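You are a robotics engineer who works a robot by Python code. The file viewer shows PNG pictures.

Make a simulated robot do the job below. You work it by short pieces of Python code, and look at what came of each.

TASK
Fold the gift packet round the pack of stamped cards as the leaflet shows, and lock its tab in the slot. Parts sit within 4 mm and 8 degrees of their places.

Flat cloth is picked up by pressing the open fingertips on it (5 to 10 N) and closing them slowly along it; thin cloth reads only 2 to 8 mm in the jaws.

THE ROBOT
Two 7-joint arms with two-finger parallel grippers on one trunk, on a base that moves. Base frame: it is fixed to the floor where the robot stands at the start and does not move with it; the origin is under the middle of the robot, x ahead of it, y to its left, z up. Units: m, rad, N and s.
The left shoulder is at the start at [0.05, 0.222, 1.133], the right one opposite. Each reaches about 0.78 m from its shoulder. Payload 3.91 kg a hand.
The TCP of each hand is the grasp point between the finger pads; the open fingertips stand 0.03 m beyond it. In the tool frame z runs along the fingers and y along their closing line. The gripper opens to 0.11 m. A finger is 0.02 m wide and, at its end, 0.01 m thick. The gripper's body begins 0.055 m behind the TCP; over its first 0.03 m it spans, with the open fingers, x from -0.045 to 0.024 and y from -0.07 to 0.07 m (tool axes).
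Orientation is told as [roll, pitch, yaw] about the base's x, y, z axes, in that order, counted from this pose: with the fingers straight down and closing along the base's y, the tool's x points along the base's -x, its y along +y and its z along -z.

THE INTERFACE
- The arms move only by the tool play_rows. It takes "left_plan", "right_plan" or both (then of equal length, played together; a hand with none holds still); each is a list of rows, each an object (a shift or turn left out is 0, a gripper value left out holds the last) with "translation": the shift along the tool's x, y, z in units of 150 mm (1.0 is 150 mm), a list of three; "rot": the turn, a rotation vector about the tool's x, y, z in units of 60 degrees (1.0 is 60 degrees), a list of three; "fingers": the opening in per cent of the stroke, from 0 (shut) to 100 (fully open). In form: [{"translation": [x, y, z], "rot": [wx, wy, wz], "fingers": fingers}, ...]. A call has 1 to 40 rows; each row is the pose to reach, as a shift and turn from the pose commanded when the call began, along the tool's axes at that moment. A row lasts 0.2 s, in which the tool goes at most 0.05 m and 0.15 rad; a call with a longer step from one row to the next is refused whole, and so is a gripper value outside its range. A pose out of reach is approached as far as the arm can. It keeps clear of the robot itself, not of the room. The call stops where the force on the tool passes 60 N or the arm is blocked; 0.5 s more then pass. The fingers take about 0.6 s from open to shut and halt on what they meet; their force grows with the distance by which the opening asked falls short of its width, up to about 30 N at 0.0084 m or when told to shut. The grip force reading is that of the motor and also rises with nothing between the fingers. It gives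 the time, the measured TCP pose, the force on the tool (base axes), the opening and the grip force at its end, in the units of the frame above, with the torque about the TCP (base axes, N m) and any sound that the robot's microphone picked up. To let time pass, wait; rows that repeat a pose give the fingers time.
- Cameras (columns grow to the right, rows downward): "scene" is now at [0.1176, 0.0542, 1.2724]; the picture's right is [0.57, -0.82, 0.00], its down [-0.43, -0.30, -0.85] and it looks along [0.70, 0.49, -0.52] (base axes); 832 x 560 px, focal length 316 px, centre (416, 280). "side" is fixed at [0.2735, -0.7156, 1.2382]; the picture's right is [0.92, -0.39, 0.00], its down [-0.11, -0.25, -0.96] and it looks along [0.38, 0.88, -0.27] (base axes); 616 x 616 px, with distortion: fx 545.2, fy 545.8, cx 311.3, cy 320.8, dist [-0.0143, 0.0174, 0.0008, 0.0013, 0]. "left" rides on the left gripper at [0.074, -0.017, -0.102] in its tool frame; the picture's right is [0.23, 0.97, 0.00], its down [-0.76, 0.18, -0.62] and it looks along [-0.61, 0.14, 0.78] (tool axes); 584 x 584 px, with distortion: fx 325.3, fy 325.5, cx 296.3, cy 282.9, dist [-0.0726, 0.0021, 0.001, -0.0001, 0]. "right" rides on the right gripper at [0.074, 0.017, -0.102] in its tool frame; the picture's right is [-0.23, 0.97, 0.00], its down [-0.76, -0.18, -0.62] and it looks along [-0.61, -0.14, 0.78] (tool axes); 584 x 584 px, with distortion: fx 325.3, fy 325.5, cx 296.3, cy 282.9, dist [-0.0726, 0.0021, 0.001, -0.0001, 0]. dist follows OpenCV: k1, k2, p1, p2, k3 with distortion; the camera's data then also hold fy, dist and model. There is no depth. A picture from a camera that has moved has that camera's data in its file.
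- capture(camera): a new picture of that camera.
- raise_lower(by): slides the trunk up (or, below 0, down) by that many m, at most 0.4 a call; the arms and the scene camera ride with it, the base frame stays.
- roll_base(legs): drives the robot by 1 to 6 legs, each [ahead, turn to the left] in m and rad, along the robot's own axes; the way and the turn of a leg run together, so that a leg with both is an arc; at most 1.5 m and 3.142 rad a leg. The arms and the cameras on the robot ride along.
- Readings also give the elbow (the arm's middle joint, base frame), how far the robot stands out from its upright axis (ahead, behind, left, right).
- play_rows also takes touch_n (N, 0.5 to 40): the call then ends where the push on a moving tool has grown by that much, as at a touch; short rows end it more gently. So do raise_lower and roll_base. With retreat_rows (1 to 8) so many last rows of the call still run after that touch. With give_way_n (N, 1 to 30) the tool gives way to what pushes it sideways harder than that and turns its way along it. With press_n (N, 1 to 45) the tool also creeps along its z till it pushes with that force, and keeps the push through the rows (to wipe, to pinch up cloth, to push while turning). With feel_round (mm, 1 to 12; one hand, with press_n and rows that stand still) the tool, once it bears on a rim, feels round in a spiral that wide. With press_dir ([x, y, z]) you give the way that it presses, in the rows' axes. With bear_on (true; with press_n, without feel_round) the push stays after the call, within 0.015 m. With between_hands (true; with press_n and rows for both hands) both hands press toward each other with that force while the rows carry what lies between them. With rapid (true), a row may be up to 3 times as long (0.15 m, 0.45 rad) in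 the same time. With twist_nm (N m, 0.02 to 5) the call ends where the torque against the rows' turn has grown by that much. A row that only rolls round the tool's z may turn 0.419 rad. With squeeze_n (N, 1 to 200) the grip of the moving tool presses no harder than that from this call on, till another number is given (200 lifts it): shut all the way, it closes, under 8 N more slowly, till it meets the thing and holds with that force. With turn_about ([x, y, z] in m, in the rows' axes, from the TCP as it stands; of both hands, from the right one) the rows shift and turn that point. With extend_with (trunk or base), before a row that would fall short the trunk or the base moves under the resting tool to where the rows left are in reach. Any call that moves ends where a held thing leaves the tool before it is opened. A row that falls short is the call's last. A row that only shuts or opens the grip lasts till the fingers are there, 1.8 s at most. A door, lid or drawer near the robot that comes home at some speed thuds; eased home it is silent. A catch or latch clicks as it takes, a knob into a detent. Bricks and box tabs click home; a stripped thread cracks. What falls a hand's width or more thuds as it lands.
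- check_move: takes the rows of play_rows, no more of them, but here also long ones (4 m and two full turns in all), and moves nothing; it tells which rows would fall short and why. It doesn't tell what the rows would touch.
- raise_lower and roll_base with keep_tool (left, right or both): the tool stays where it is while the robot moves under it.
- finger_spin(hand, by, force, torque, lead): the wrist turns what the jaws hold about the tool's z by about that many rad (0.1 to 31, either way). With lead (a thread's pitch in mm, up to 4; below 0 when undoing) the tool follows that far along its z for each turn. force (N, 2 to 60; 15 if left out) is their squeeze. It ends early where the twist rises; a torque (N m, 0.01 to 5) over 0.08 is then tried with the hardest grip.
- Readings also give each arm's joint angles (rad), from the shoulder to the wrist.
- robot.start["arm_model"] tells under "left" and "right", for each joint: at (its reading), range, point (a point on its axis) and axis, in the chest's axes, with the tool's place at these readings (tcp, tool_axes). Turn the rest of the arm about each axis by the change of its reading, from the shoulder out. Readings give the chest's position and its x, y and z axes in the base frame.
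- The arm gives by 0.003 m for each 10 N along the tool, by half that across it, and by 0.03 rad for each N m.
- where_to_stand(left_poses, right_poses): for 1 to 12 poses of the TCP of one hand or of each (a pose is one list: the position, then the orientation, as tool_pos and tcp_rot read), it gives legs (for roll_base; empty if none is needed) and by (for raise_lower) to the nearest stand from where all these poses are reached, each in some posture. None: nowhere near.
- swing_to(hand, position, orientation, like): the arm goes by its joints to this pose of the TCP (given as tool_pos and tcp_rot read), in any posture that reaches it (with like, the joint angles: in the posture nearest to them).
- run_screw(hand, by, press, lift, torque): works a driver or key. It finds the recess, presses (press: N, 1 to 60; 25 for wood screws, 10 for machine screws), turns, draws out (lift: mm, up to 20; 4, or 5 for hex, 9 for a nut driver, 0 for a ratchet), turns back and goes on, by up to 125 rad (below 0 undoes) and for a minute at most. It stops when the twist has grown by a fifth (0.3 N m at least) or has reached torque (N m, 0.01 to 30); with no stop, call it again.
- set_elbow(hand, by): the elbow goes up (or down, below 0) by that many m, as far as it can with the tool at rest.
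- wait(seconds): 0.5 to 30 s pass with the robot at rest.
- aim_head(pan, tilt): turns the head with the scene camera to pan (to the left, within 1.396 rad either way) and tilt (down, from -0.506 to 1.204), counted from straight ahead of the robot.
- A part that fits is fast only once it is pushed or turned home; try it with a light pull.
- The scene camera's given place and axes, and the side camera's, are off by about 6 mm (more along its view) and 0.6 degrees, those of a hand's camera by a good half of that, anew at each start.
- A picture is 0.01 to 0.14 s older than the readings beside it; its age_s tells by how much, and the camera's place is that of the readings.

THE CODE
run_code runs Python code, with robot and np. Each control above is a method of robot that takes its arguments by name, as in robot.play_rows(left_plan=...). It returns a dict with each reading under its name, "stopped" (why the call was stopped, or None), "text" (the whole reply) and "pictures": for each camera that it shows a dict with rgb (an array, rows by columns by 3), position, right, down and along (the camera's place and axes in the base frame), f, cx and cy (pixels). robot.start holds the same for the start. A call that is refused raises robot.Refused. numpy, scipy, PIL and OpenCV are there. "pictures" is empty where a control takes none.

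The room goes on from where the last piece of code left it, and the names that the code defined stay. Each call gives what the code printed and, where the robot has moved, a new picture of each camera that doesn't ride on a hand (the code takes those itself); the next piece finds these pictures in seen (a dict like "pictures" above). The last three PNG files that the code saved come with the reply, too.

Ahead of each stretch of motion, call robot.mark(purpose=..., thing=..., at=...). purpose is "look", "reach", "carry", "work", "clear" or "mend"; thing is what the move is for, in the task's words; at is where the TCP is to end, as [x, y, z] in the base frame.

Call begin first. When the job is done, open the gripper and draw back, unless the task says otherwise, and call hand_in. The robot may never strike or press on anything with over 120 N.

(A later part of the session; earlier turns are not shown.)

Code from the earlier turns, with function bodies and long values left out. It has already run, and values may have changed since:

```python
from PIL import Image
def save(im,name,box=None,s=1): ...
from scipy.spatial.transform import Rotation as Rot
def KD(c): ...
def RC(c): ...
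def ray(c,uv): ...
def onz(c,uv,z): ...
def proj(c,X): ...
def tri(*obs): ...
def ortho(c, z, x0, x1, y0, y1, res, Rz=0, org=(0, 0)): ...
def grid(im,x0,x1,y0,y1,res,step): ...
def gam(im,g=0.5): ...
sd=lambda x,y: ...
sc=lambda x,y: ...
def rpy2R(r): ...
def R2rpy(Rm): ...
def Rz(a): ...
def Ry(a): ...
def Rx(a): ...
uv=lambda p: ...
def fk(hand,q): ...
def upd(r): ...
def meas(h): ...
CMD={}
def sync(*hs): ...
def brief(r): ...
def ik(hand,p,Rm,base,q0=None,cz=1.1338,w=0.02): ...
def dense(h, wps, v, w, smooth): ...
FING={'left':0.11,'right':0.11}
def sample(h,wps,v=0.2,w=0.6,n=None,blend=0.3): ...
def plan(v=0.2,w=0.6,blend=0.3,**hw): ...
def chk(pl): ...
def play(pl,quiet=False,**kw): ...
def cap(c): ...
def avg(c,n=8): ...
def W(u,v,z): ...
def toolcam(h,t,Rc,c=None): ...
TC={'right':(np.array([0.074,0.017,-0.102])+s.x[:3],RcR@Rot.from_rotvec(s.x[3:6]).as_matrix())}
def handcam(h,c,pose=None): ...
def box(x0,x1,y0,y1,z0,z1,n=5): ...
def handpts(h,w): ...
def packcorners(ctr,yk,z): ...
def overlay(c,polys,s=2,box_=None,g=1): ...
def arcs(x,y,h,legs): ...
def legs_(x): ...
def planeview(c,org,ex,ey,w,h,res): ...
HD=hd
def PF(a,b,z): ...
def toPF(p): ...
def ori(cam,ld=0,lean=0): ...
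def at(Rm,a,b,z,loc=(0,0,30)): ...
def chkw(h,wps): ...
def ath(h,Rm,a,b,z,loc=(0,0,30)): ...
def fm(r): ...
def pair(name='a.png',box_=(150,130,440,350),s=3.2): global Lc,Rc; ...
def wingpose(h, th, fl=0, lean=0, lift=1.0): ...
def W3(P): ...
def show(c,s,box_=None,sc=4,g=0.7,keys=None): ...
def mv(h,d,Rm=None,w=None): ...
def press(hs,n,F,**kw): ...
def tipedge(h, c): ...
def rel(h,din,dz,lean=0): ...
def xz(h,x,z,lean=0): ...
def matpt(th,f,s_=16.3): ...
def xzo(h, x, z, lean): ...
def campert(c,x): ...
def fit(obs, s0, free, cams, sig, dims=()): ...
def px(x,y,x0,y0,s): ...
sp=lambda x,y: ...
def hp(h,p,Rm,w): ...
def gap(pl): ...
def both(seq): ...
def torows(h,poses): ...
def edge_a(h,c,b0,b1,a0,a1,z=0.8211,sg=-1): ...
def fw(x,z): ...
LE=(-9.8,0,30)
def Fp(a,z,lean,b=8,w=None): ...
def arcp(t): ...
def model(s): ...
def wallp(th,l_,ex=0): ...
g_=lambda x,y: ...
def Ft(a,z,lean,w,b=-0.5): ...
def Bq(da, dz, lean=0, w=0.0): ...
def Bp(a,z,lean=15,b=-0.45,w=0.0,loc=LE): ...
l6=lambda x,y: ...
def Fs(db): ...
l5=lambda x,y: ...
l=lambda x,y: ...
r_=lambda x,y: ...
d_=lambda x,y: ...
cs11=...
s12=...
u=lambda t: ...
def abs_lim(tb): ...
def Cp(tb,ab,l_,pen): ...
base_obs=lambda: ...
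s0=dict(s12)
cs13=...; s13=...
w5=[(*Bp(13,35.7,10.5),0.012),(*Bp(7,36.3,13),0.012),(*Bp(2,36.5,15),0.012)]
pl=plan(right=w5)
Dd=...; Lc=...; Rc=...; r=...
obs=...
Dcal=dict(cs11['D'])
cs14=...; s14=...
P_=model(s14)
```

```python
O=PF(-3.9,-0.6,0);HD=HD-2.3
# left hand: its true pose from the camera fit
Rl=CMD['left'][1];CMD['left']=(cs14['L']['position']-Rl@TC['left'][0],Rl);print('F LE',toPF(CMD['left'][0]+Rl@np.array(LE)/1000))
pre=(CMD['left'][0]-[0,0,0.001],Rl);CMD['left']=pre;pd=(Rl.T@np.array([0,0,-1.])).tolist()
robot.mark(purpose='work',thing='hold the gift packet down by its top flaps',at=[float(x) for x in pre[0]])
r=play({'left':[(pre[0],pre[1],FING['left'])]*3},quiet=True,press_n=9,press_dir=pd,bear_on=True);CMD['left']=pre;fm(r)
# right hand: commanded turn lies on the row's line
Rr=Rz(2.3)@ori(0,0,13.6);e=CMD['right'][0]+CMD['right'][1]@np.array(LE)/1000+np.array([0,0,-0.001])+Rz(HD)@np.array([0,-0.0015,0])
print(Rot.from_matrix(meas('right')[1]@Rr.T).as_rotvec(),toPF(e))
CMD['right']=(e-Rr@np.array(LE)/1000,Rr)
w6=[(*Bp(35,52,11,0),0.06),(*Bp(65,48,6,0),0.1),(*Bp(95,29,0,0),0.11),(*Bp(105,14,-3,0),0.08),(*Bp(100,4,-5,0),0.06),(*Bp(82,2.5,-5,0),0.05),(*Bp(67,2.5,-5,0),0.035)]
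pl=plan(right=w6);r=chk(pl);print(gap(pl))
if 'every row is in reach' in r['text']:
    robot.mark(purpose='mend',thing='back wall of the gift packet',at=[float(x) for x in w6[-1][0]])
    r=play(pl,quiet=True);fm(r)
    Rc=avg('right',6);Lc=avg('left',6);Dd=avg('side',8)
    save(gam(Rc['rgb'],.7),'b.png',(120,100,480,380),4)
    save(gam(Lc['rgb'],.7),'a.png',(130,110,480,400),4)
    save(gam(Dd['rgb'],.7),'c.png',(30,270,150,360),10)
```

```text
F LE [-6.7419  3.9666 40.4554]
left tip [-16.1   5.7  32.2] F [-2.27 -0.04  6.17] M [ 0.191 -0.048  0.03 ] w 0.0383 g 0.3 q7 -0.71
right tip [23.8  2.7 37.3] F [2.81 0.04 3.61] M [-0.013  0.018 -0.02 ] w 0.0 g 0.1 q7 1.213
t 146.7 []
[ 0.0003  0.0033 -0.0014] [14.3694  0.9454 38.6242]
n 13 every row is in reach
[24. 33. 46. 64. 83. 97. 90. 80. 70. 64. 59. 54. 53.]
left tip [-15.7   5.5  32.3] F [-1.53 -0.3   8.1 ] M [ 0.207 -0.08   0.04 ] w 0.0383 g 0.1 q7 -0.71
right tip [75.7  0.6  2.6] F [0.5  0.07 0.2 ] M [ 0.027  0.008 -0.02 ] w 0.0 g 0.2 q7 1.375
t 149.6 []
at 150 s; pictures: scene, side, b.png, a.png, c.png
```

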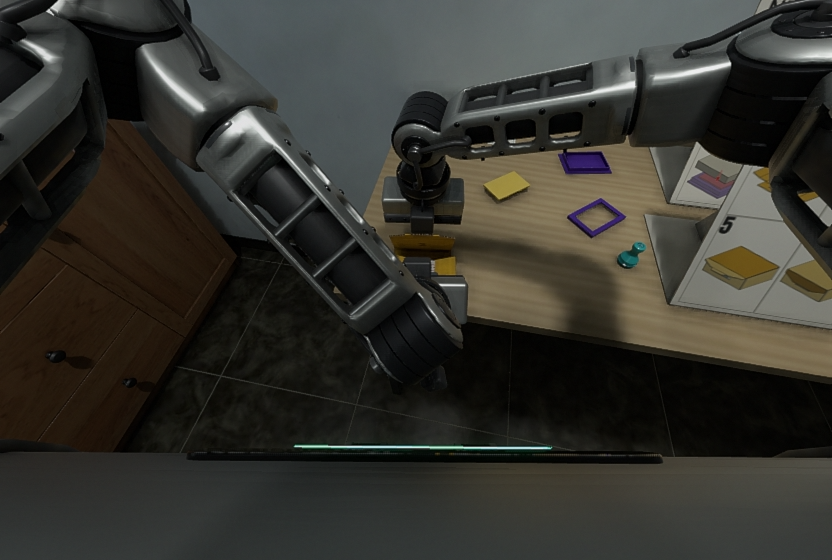

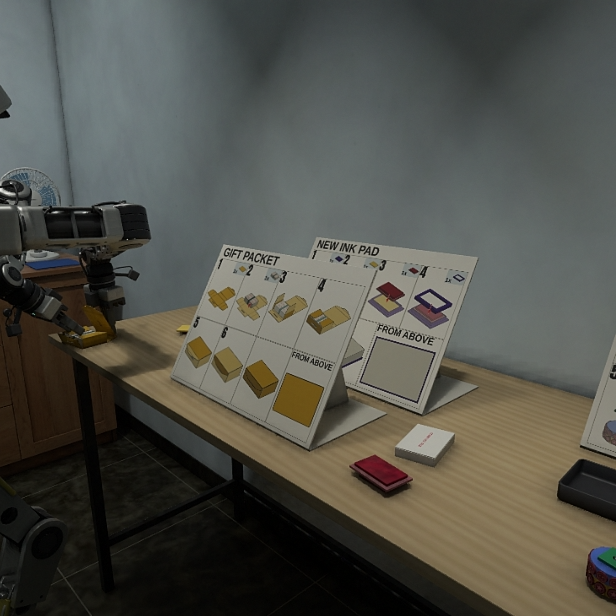

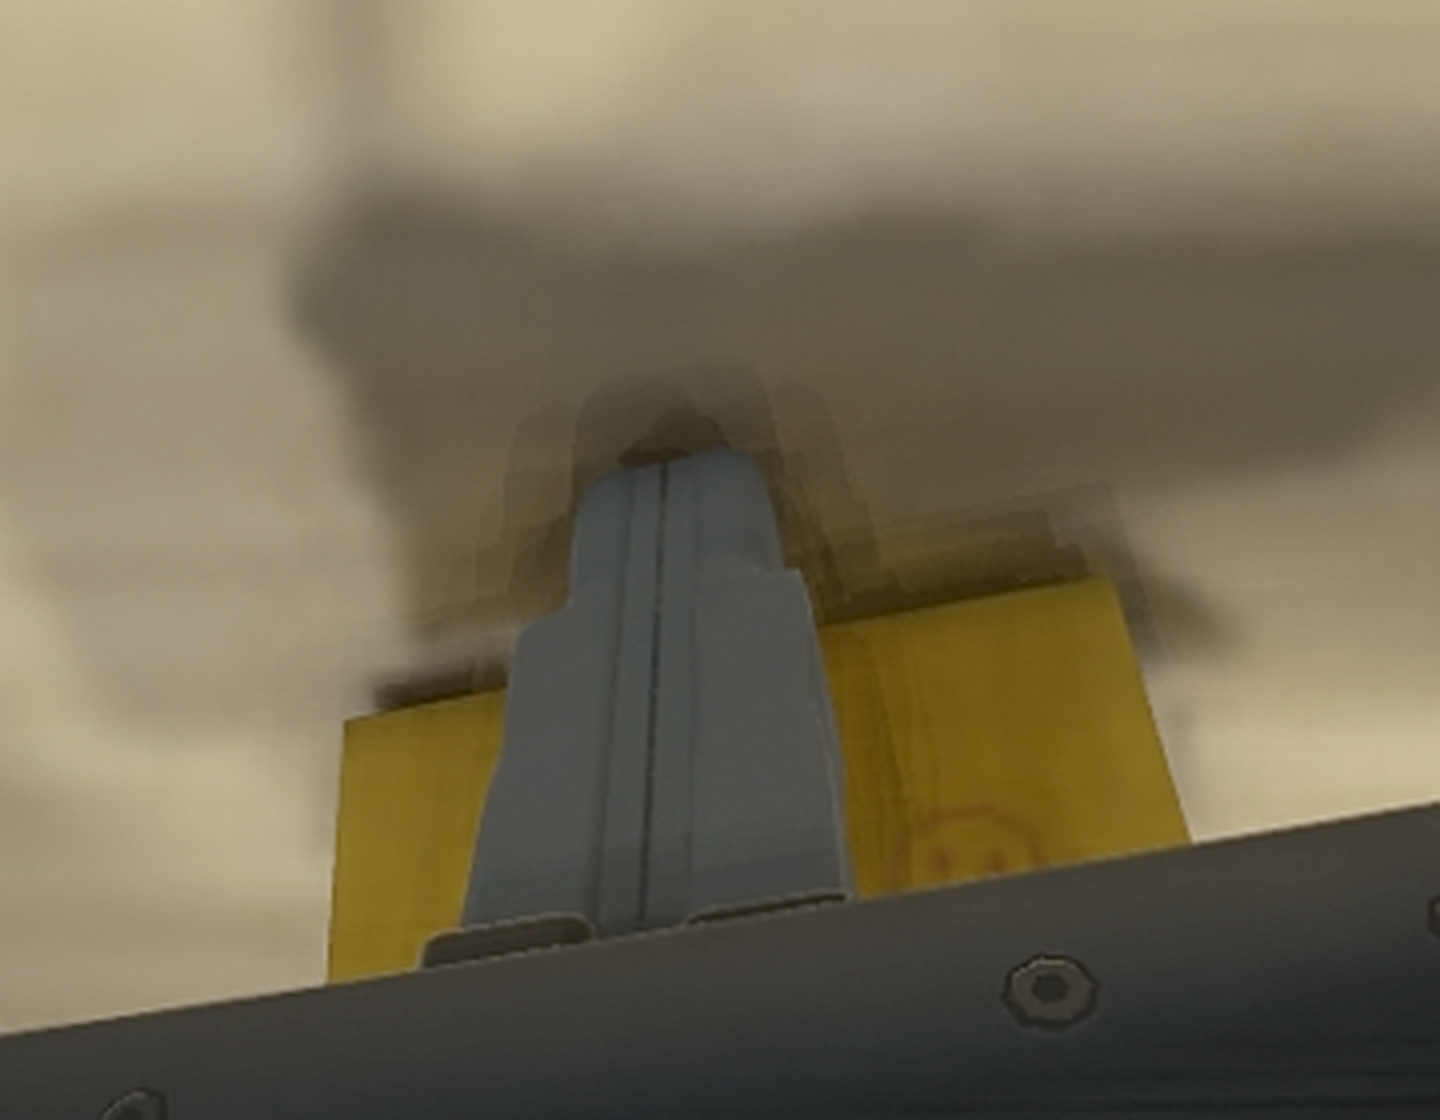

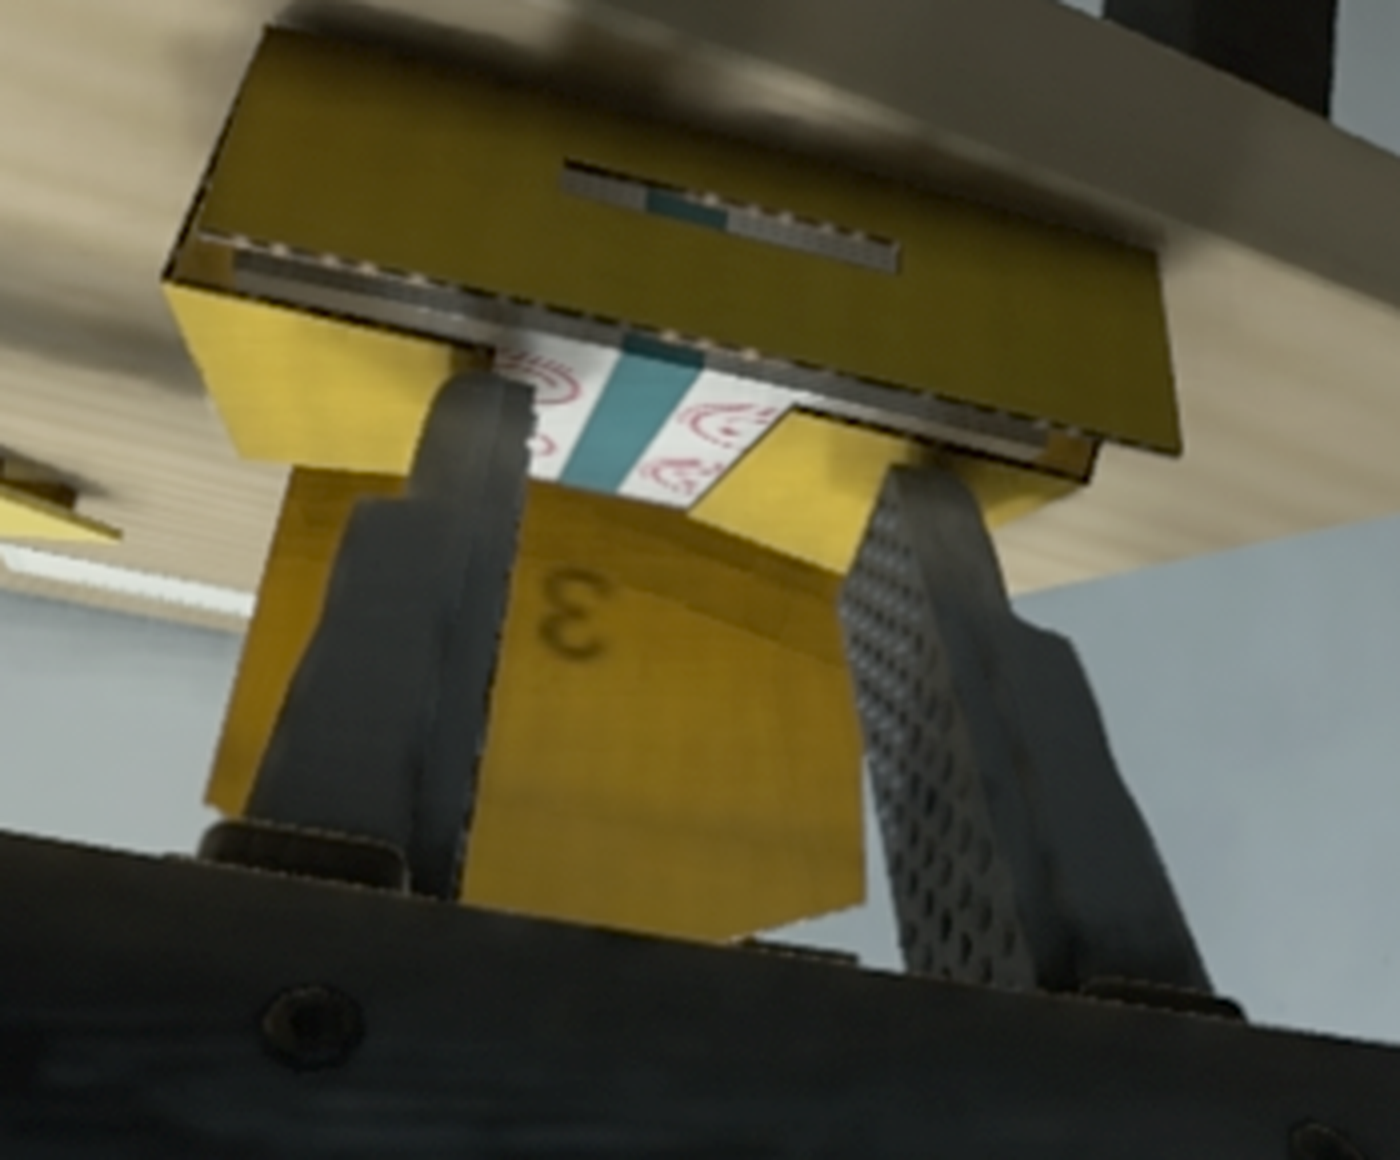

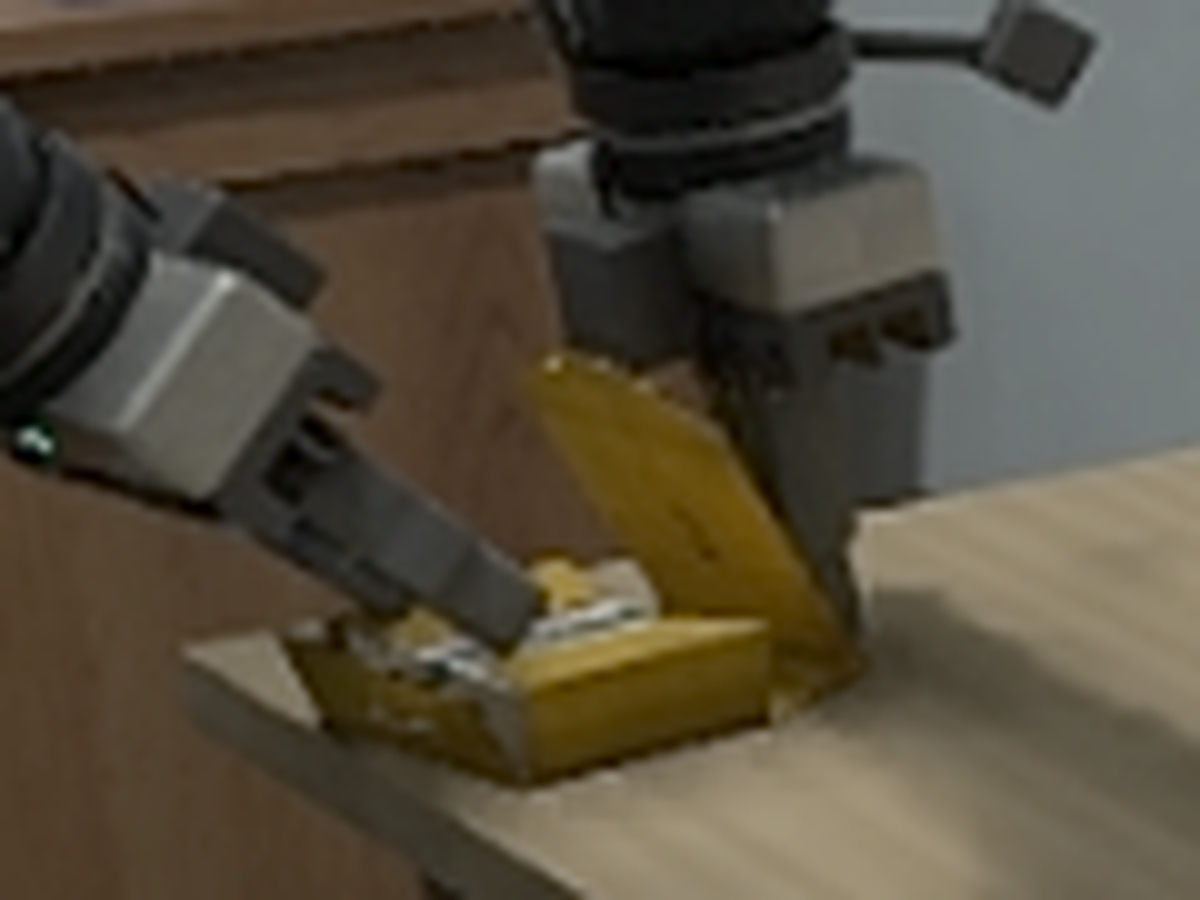

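```python
obsL=[('L','front',0,l(267,27)),('L','front',1,l(196,232)),('L','front',2,l(1182,456)),('L','front',3,l(1158,253)),('L','wR',1,l(164,277)),('L','wL',1,l(1089,483)),('L','fR',1,l(494,353)),('L','fL',1,l(795,408)),('L','fL',2,l(689,513)),('L','wR',2,l(243,456)),
('L','pack',0,l(234,273)),('L','pack',3,l(1044,450)),('L','slot',0,l(566,159)),('L','slot',3,l(900,242))]
obs=obsL+[('L','lip',1,l(205,803)),('L','lip',4,l(864,903)),('R','lid',0,r_(1112,577)),('R','lid',3,r_(344,722)),('D','wR',0,d_(527,785)),('D','front',2,d_(276,636)),('D','wR',3,d_(772,716)),('D','lid',0,d_(868,667))]
s0=dict(s14);s0.update(a=0,b=0,rot=0,back=12,lid=104)
s15,cs15=fit(obs,s0,['wL','wR','fL','fR','front','back','lid','a','b','rot','pa','pb'],dict(L=handcam('left',Lc),R=handcam('right',Rc),D=Dcal),dict(L=(2,10),R=(2,8),D=(.3,.3)))
P_=model(s15);print(P_['lid'].round(1).tolist())
c=handcam('right',Rc)
for z_ in(4,6,8,10): 
    X=[toPF(onz(c,r_(*uu),0.82+z_/1000)) for uu in((1112,577),(344,722))];print(z_,np.round(X,1).tolist(),round(X[1][1]-X[0][1],1))
print(toPF(CMD['right'][0]+CMD['right'][1]@np.array(LE)/1000),toPF(meas('right')[0]+meas('right')[1]@np.array(LE)/1000))
```

```text
{'wL': np.float64(99.8), 'wR': np.float64(80.2), 'fL': np.float64(86.1), 'fR': np.float64(103.6), 'front': np.float64(72.7), 'a': np.float64(0.7), 'b': np.float64(0.4), 'rot': np.float64(-0.1), 'pa': np.float64(2.4), 'pb': np.float64(-3.2), 'prot': np.float64(0.2), 'pz': np.float64(22.4), 'back': np.float64(13.1), 'lid': np.float64(100.7), 'lip': np.float64(0.2), 'tab': np.float64(5.3)} {} rms px 0.4 {'L': array([ 0.2, -0.1, -0.5, 14.6,  3.3,  4.4]), 'R': array([0.4, 0.2, 1.1, 1.3, 1.2, 1.6]), 'D': array([-0., -0., -0., -0.,  0.,  0.])}
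[[62.3, -47.7, 7.1], [34.5, -47.7, 70.1], [34.6, 48.3, 70.1], [62.4, 48.3, 7.1]]
4 [[60.7, -48.2, 4.0], [61.1, 49.1, 4.0]] 97.3
6 [[61.9, -47.8, 6.0], [62.3, 48.1, 6.0]] 95.9
8 [[63.0, -47.4, 8.0], [63.4, 47.1, 8.0]] 94.5
10 [[64.1, -47.0, 10.0], [64.5, 46.1, 10.0]] 93.1
[67.  -0.   2.5] [65.9494  0.6093  1.7982]
at 150 s; pictures: none, as the robot has not moved
```

```python
w7=[(*Bp(61.3,2.6,-5,0),0.015),(*Bp(59.6,6.3,-3,0),0.014),(*Bp(57.2,10.7,0,0),0.018),(*Bp(53.0,15.9,4,0),0.024),(*Bp(46.7,20.9,9,0),0.026),(*Bp(39.4,24.3,14,0),0.024),(*Bp(33.0,25.8,20,0),0.018)]
pl=plan(right=w7);r=chk(pl);print(gap(pl))
if 'every row is in reach' in r['text']:
    robot.mark(purpose='work',thing='back wall of the gift packet',at=[float(x) for x in w7[-1][0]])
    r=play(pl,quiet=True);fm(r)
    Rc=avg('right',6);Lc=avg('left',6);Dd=avg('side',8)
    save(gam(Rc['rgb'],.7),'b.png',(120,100,480,380),4)
    save(gam(Lc['rgb'],.7),'a.png',(130,110,480,400),4)
    save(gam(Dd['rgb'],.7),'c.png',(30,270,150,360),10)
```

```text
n 10 every row is in reach
[52. 50. 51. 54. 59. 60. 55. 49. 44. 41.]
left tip [-15.8   5.4  32.1] F [-2.24 -0.14  8.3 ] M [ 0.234 -0.094  0.06 ] w 0.0383 g 0.0 q7 -0.71
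right tip [43.5  1.9 21.9] F [4.49 0.27 0.  ] M [-0.021 -0.08   0.02 ] w 0.0 g 0.1 q7 1.082
t 151.9 []
at 152 s; pictures: scene, side, b.png, a.png, c.png
```

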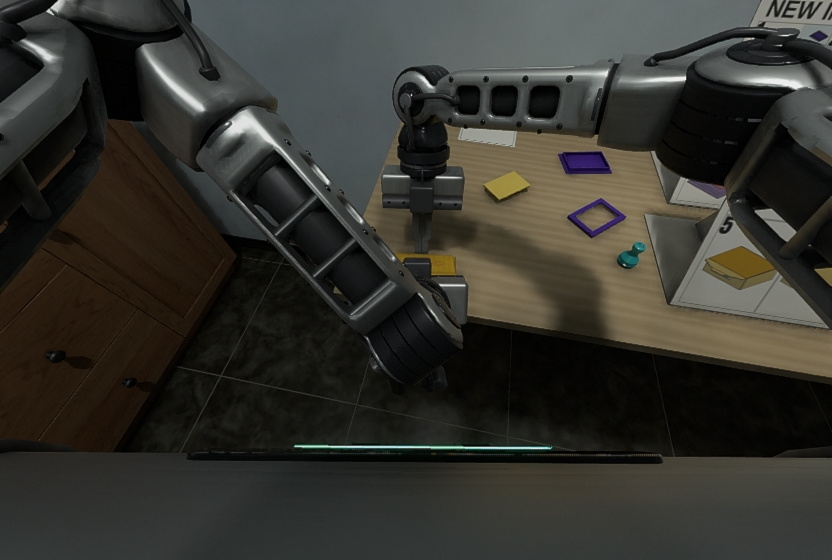

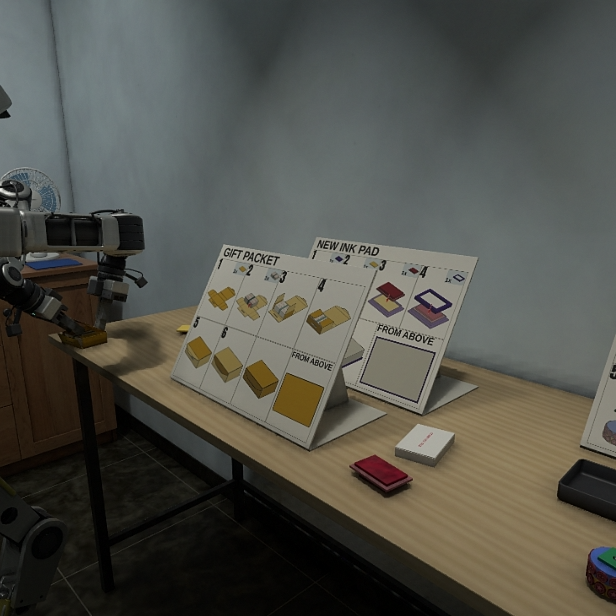

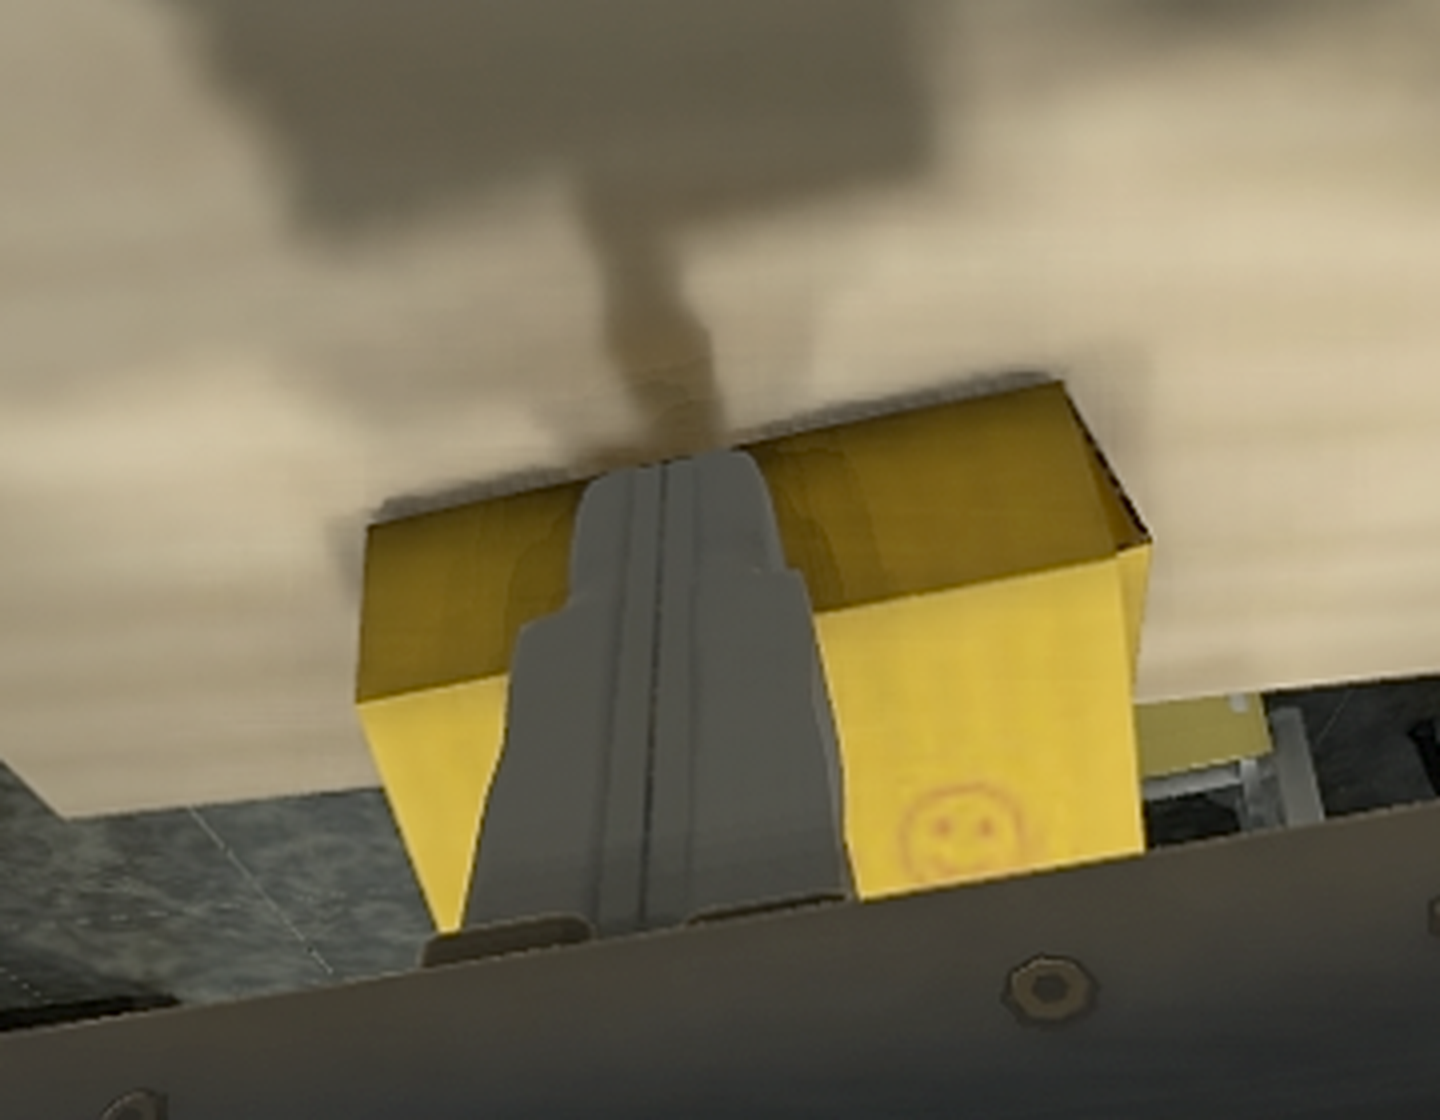

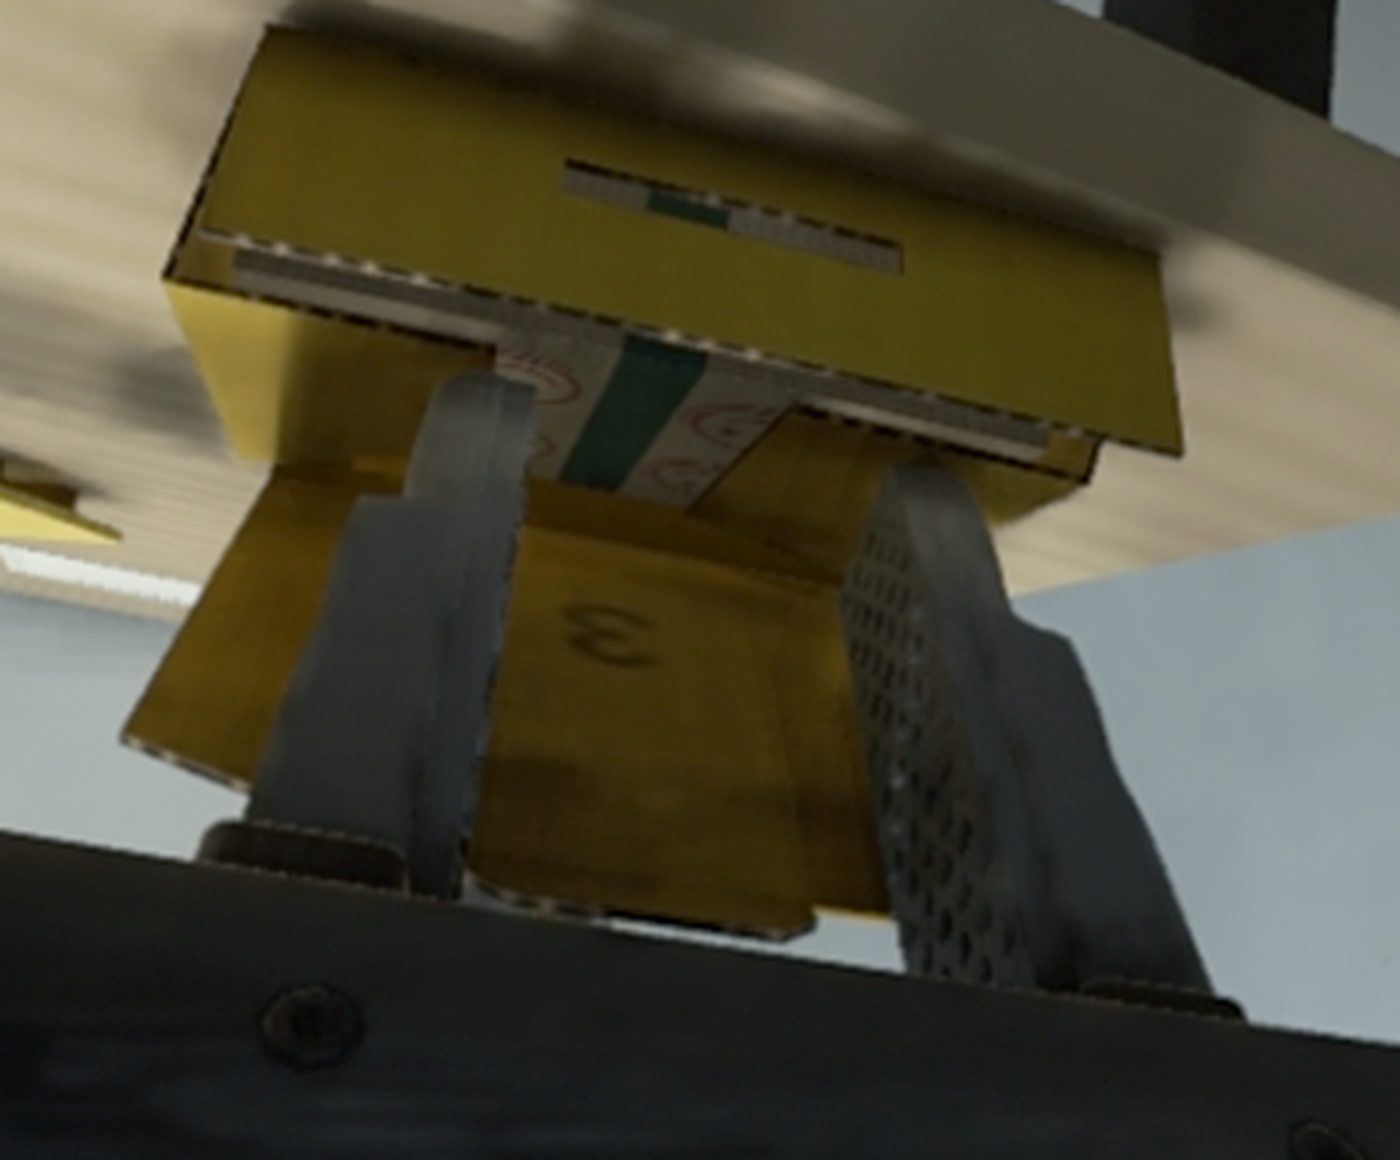

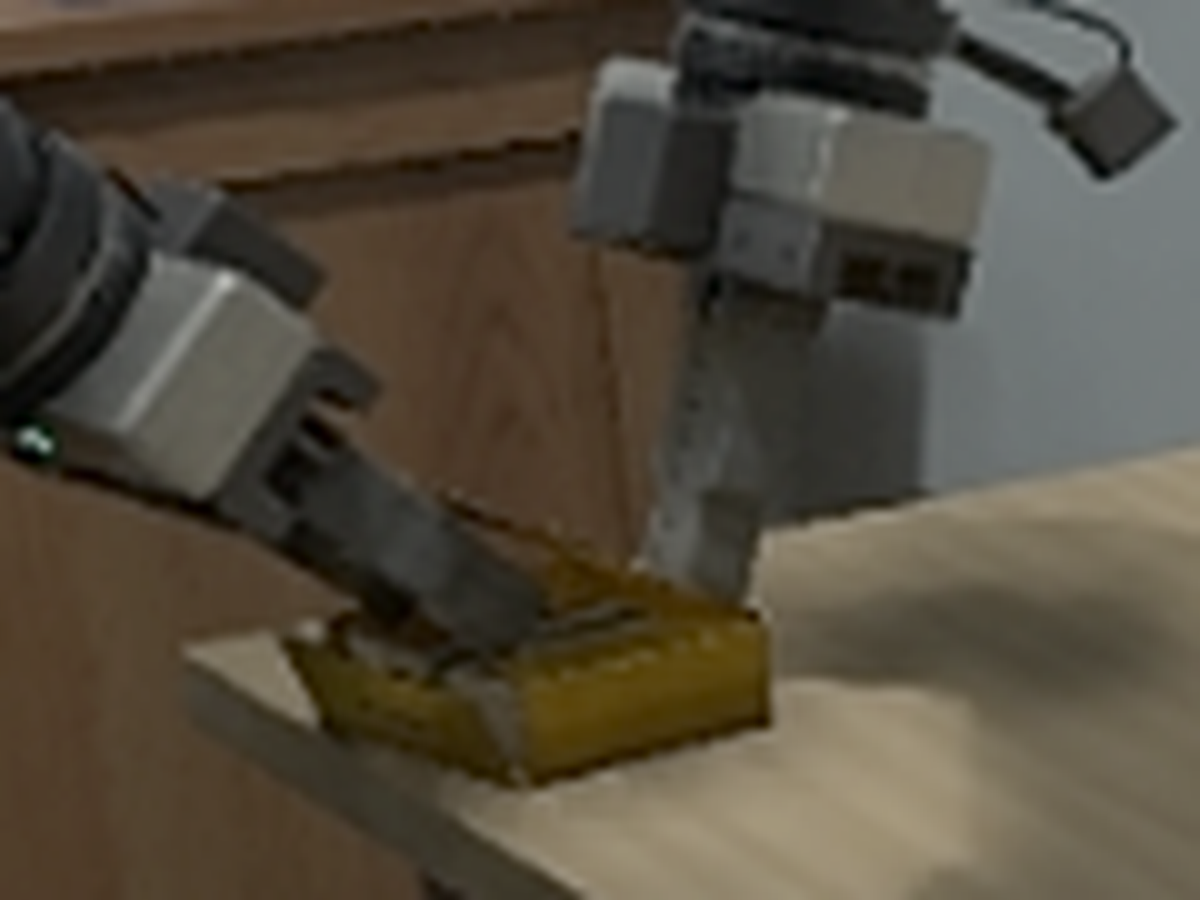

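```python
obsL=[(c_,k,i,uv_+np.array([0.3,0])) for c_,k,i,uv_ in obsL]
obs=obsL+[('L','lip',1,l(122,738)),('L','tab',4,l(817,927)),('L','tab',3,l(785,937)),('L','tab',5,l(812,906)),('R','back',0,r_(1062,380)),('R','back',3,r_(368,527)),('R','lid',0,r_(1118,558)),('R','lid',3,r_(357,704)),('R','wR',2,r_(1150,541)),('D','wR',0,d_(527,785)),('D','front',2,d_(276,636)),('D','wR',3,d_(772,716))]
s0=dict(s15);s0.update(back=90,lid=60)
s16,cs16=fit(obs,s0,['wL','wR','fL','fR','front','back','lid','lip','tab','a','b','rot','pa','pb'],dict(L=handcam('left',Lc),R=handcam('right',Rc),D=Dcal),dict(L=(2,10),R=(2.5,10),D=(.3,.3)))
P_=model(s16);print({k:P_[k][[0,1,2]].round(1).tolist() for k in('lid','lip','tab')})
for h,k in(('left','L'),('right','R')):
    Rk=np.array([cs16[k]['right'],cs16[k]['down'],cs16[k]['along']]).T@TC[h][1];pk_=cs16[k]['position']-Rk@TC[h][0]
    print(h,'cmd',toPF(CMD[h][0]+CMD[h][1]@np.array(LE)/1000).round(1),'meas',toPF(meas(h)[0]+meas(h)[1]@np.array(LE)/1000).round(1),'cam',toPF(pk_+Rk@np.array(LE)/1000).round(1))
Image.fromarray(show(cs16['R'],s16,(120,100,480,380),4,keys=['lid','back','wR','wL'])).save('b.png')
chkw('right',[Bp(33,29,28,0),Bp(21,36,33,0),Bp(18,28.5,0,0)])
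```

```text
{'wL': np.float64(99.9), 'wR': np.float64(80.0), 'fL': np.float64(86.0), 'fR': np.float64(103.7), 'front': np.float64(72.7), 'a': np.float64(0.2), 'b': np.float64(-0.2), 'rot': np.float64(-0.2), 'pa': np.float64(2.4), 'pb': np.float64(-3.3), 'prot': np.float64(0.2), 'pz': np.float64(22.4), 'back': np.float64(92.9), 'lid': np.float64(54.1), 'lip': np.float64(2.6), 'tab': np.float64(5.9)} {} rms px 0.41 {'L': array([ 0.2, -1. , -0.5, 16.1,  4.2,  4.6]), 'R': array([ 2.2,  1.7,  1.1,  3.2,  0.2, -2.2]), 'D': array([-0., -0., -0., -0.,  0.,  0.])}
{'lid': [[32.3, -48.3, 29.3], [-25.3, -48.1, 66.8], [-25.1, 47.9, 66.8]], 'lip': [[-25.3, -48.1, 66.8], [-31.0, -48.1, 70.1], [-40.4, -22.1, 75.6]], 'tab': [[-40.3, -15.6, 75.6], [-43.5, -15.6, 77.1], [-46.4, -11.6, 78.4]]}
left cmd [-6.7  4.  39.5] meas [-8.9  5.6 39.1] cam [-7.   4.2 40. ]
right cmd [33.   0.  25.8] meas [34.3  1.9 25.3] cam [35.9  1.  26.8]
right every row is in reach
at 152 s; pictures: scene, side, b.png
```

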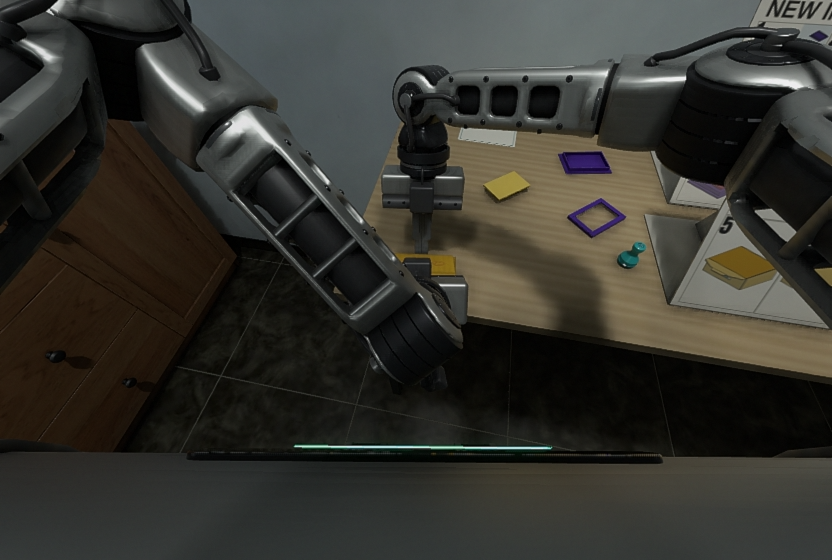

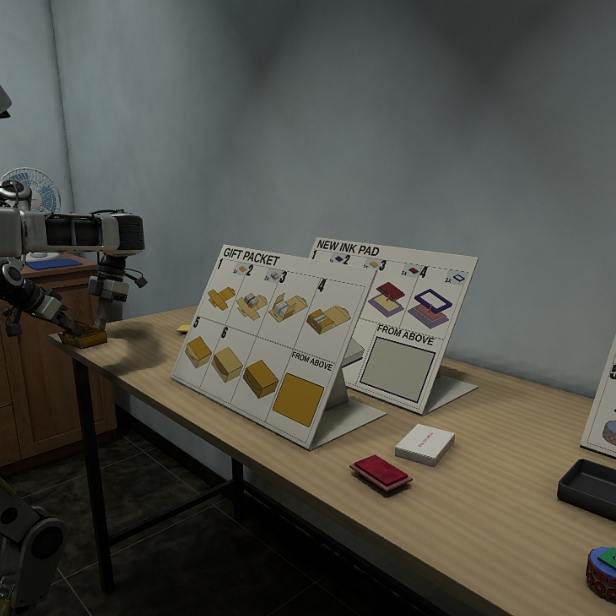

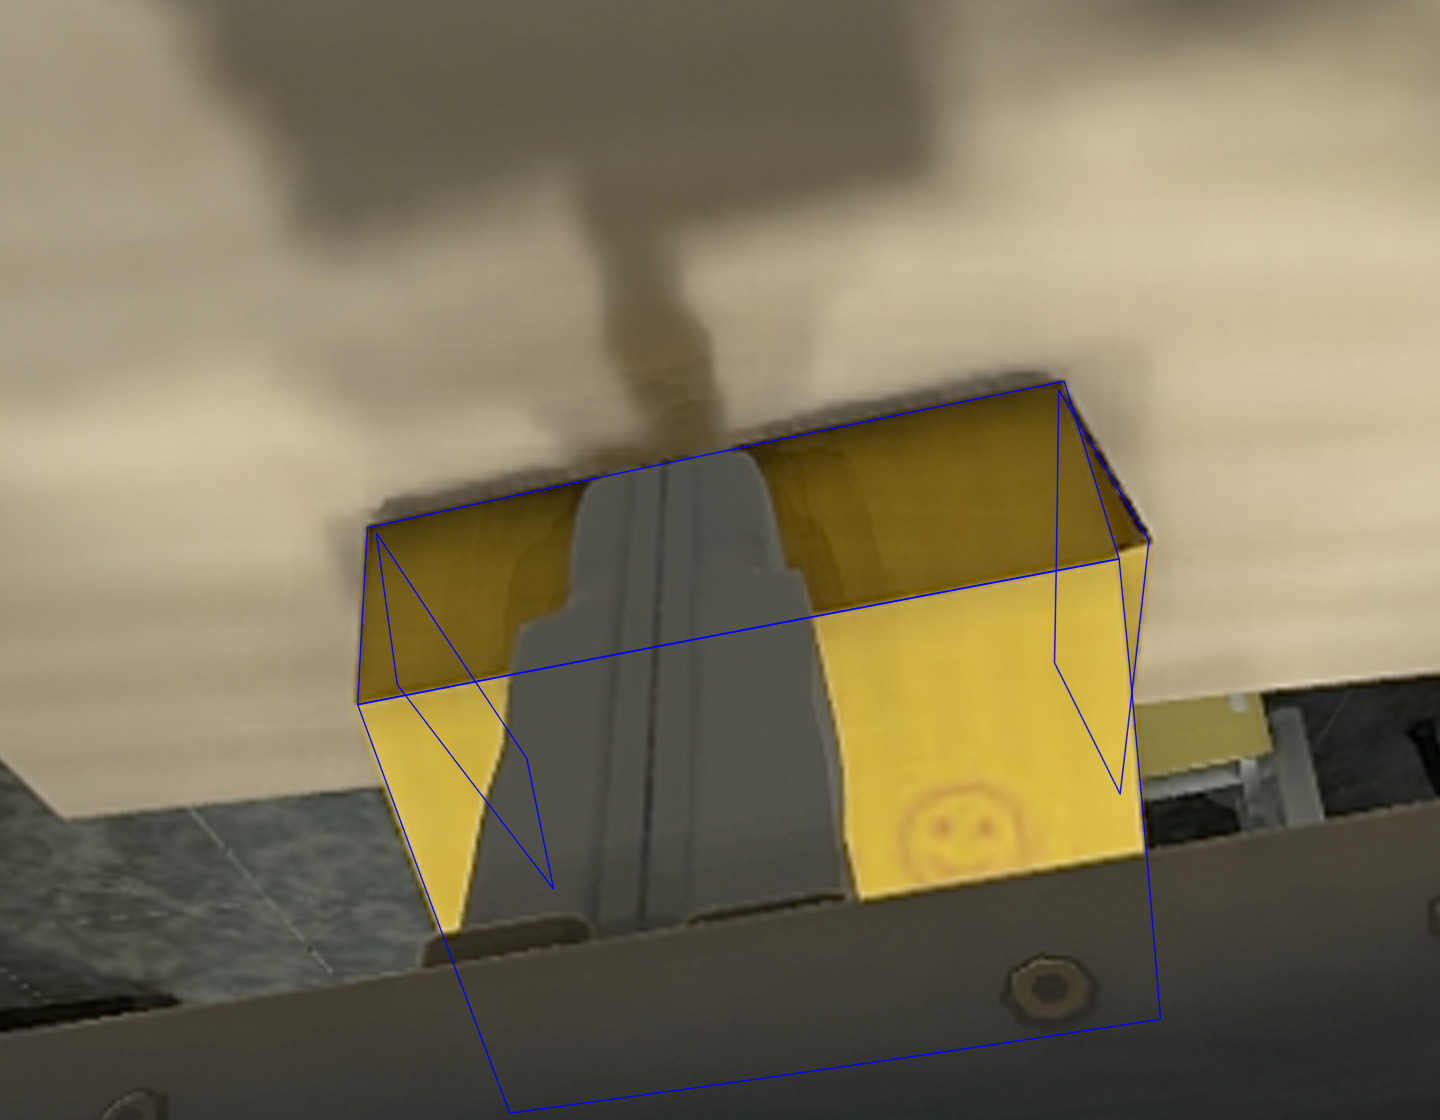

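```python
w8=[(*Bp(34.0,27.3,26,0),0.008),(*Bp(33.9,29.6,33,0),0.008),(*Bp(31,29.8,35,0),0.012),(*Bp(26,32.9,35,0),0.018),(*Bp(21.6,35.9,35,0),0.016),(*Bp(22.6,34.2,35,0),0.008)]
pl=plan(right=w8,w=0.35);r=chk(pl);print(gap(pl))
if 'every row is in reach' in r['text']:
    robot.mark(purpose='work',thing='lid of the gift packet',at=[float(x) for x in w8[-1][0]])
    r=play(pl,quiet=True);fm(r)
    Rc=avg('right',6);Lc=avg('left',6);Dd=avg('side',8)
    save(gam(Rc['rgb'],.7),'b.png',(120,60,480,380),4)
    save(gam(Lc['rgb'],.7),'a.png',(130,110,480,400),4)
    save(gam(Dd['rgb'],.7),'c.png',(30,270,150,360),10)
```

```text
n 11 every row is in reach
[41. 42. 42. 41. 40. 37. 34. 31. 29. 29. 29.]
left tip [-17.5   5.4  32.8] F [-3.62  0.05  8.8 ] M [ 0.2  -0.03  0.03] w 0.0386 g 0.2 q7 -0.709
right tip [30.6  1.5 28.3] F [3.81 0.08 3.2 ] M [ 0.003 -0.036 -0.01 ] w 0.0 g 0.0 q7 0.929
t 154.2 []
at 154 s; pictures: scene, side, b.png, a.png, c.png
```

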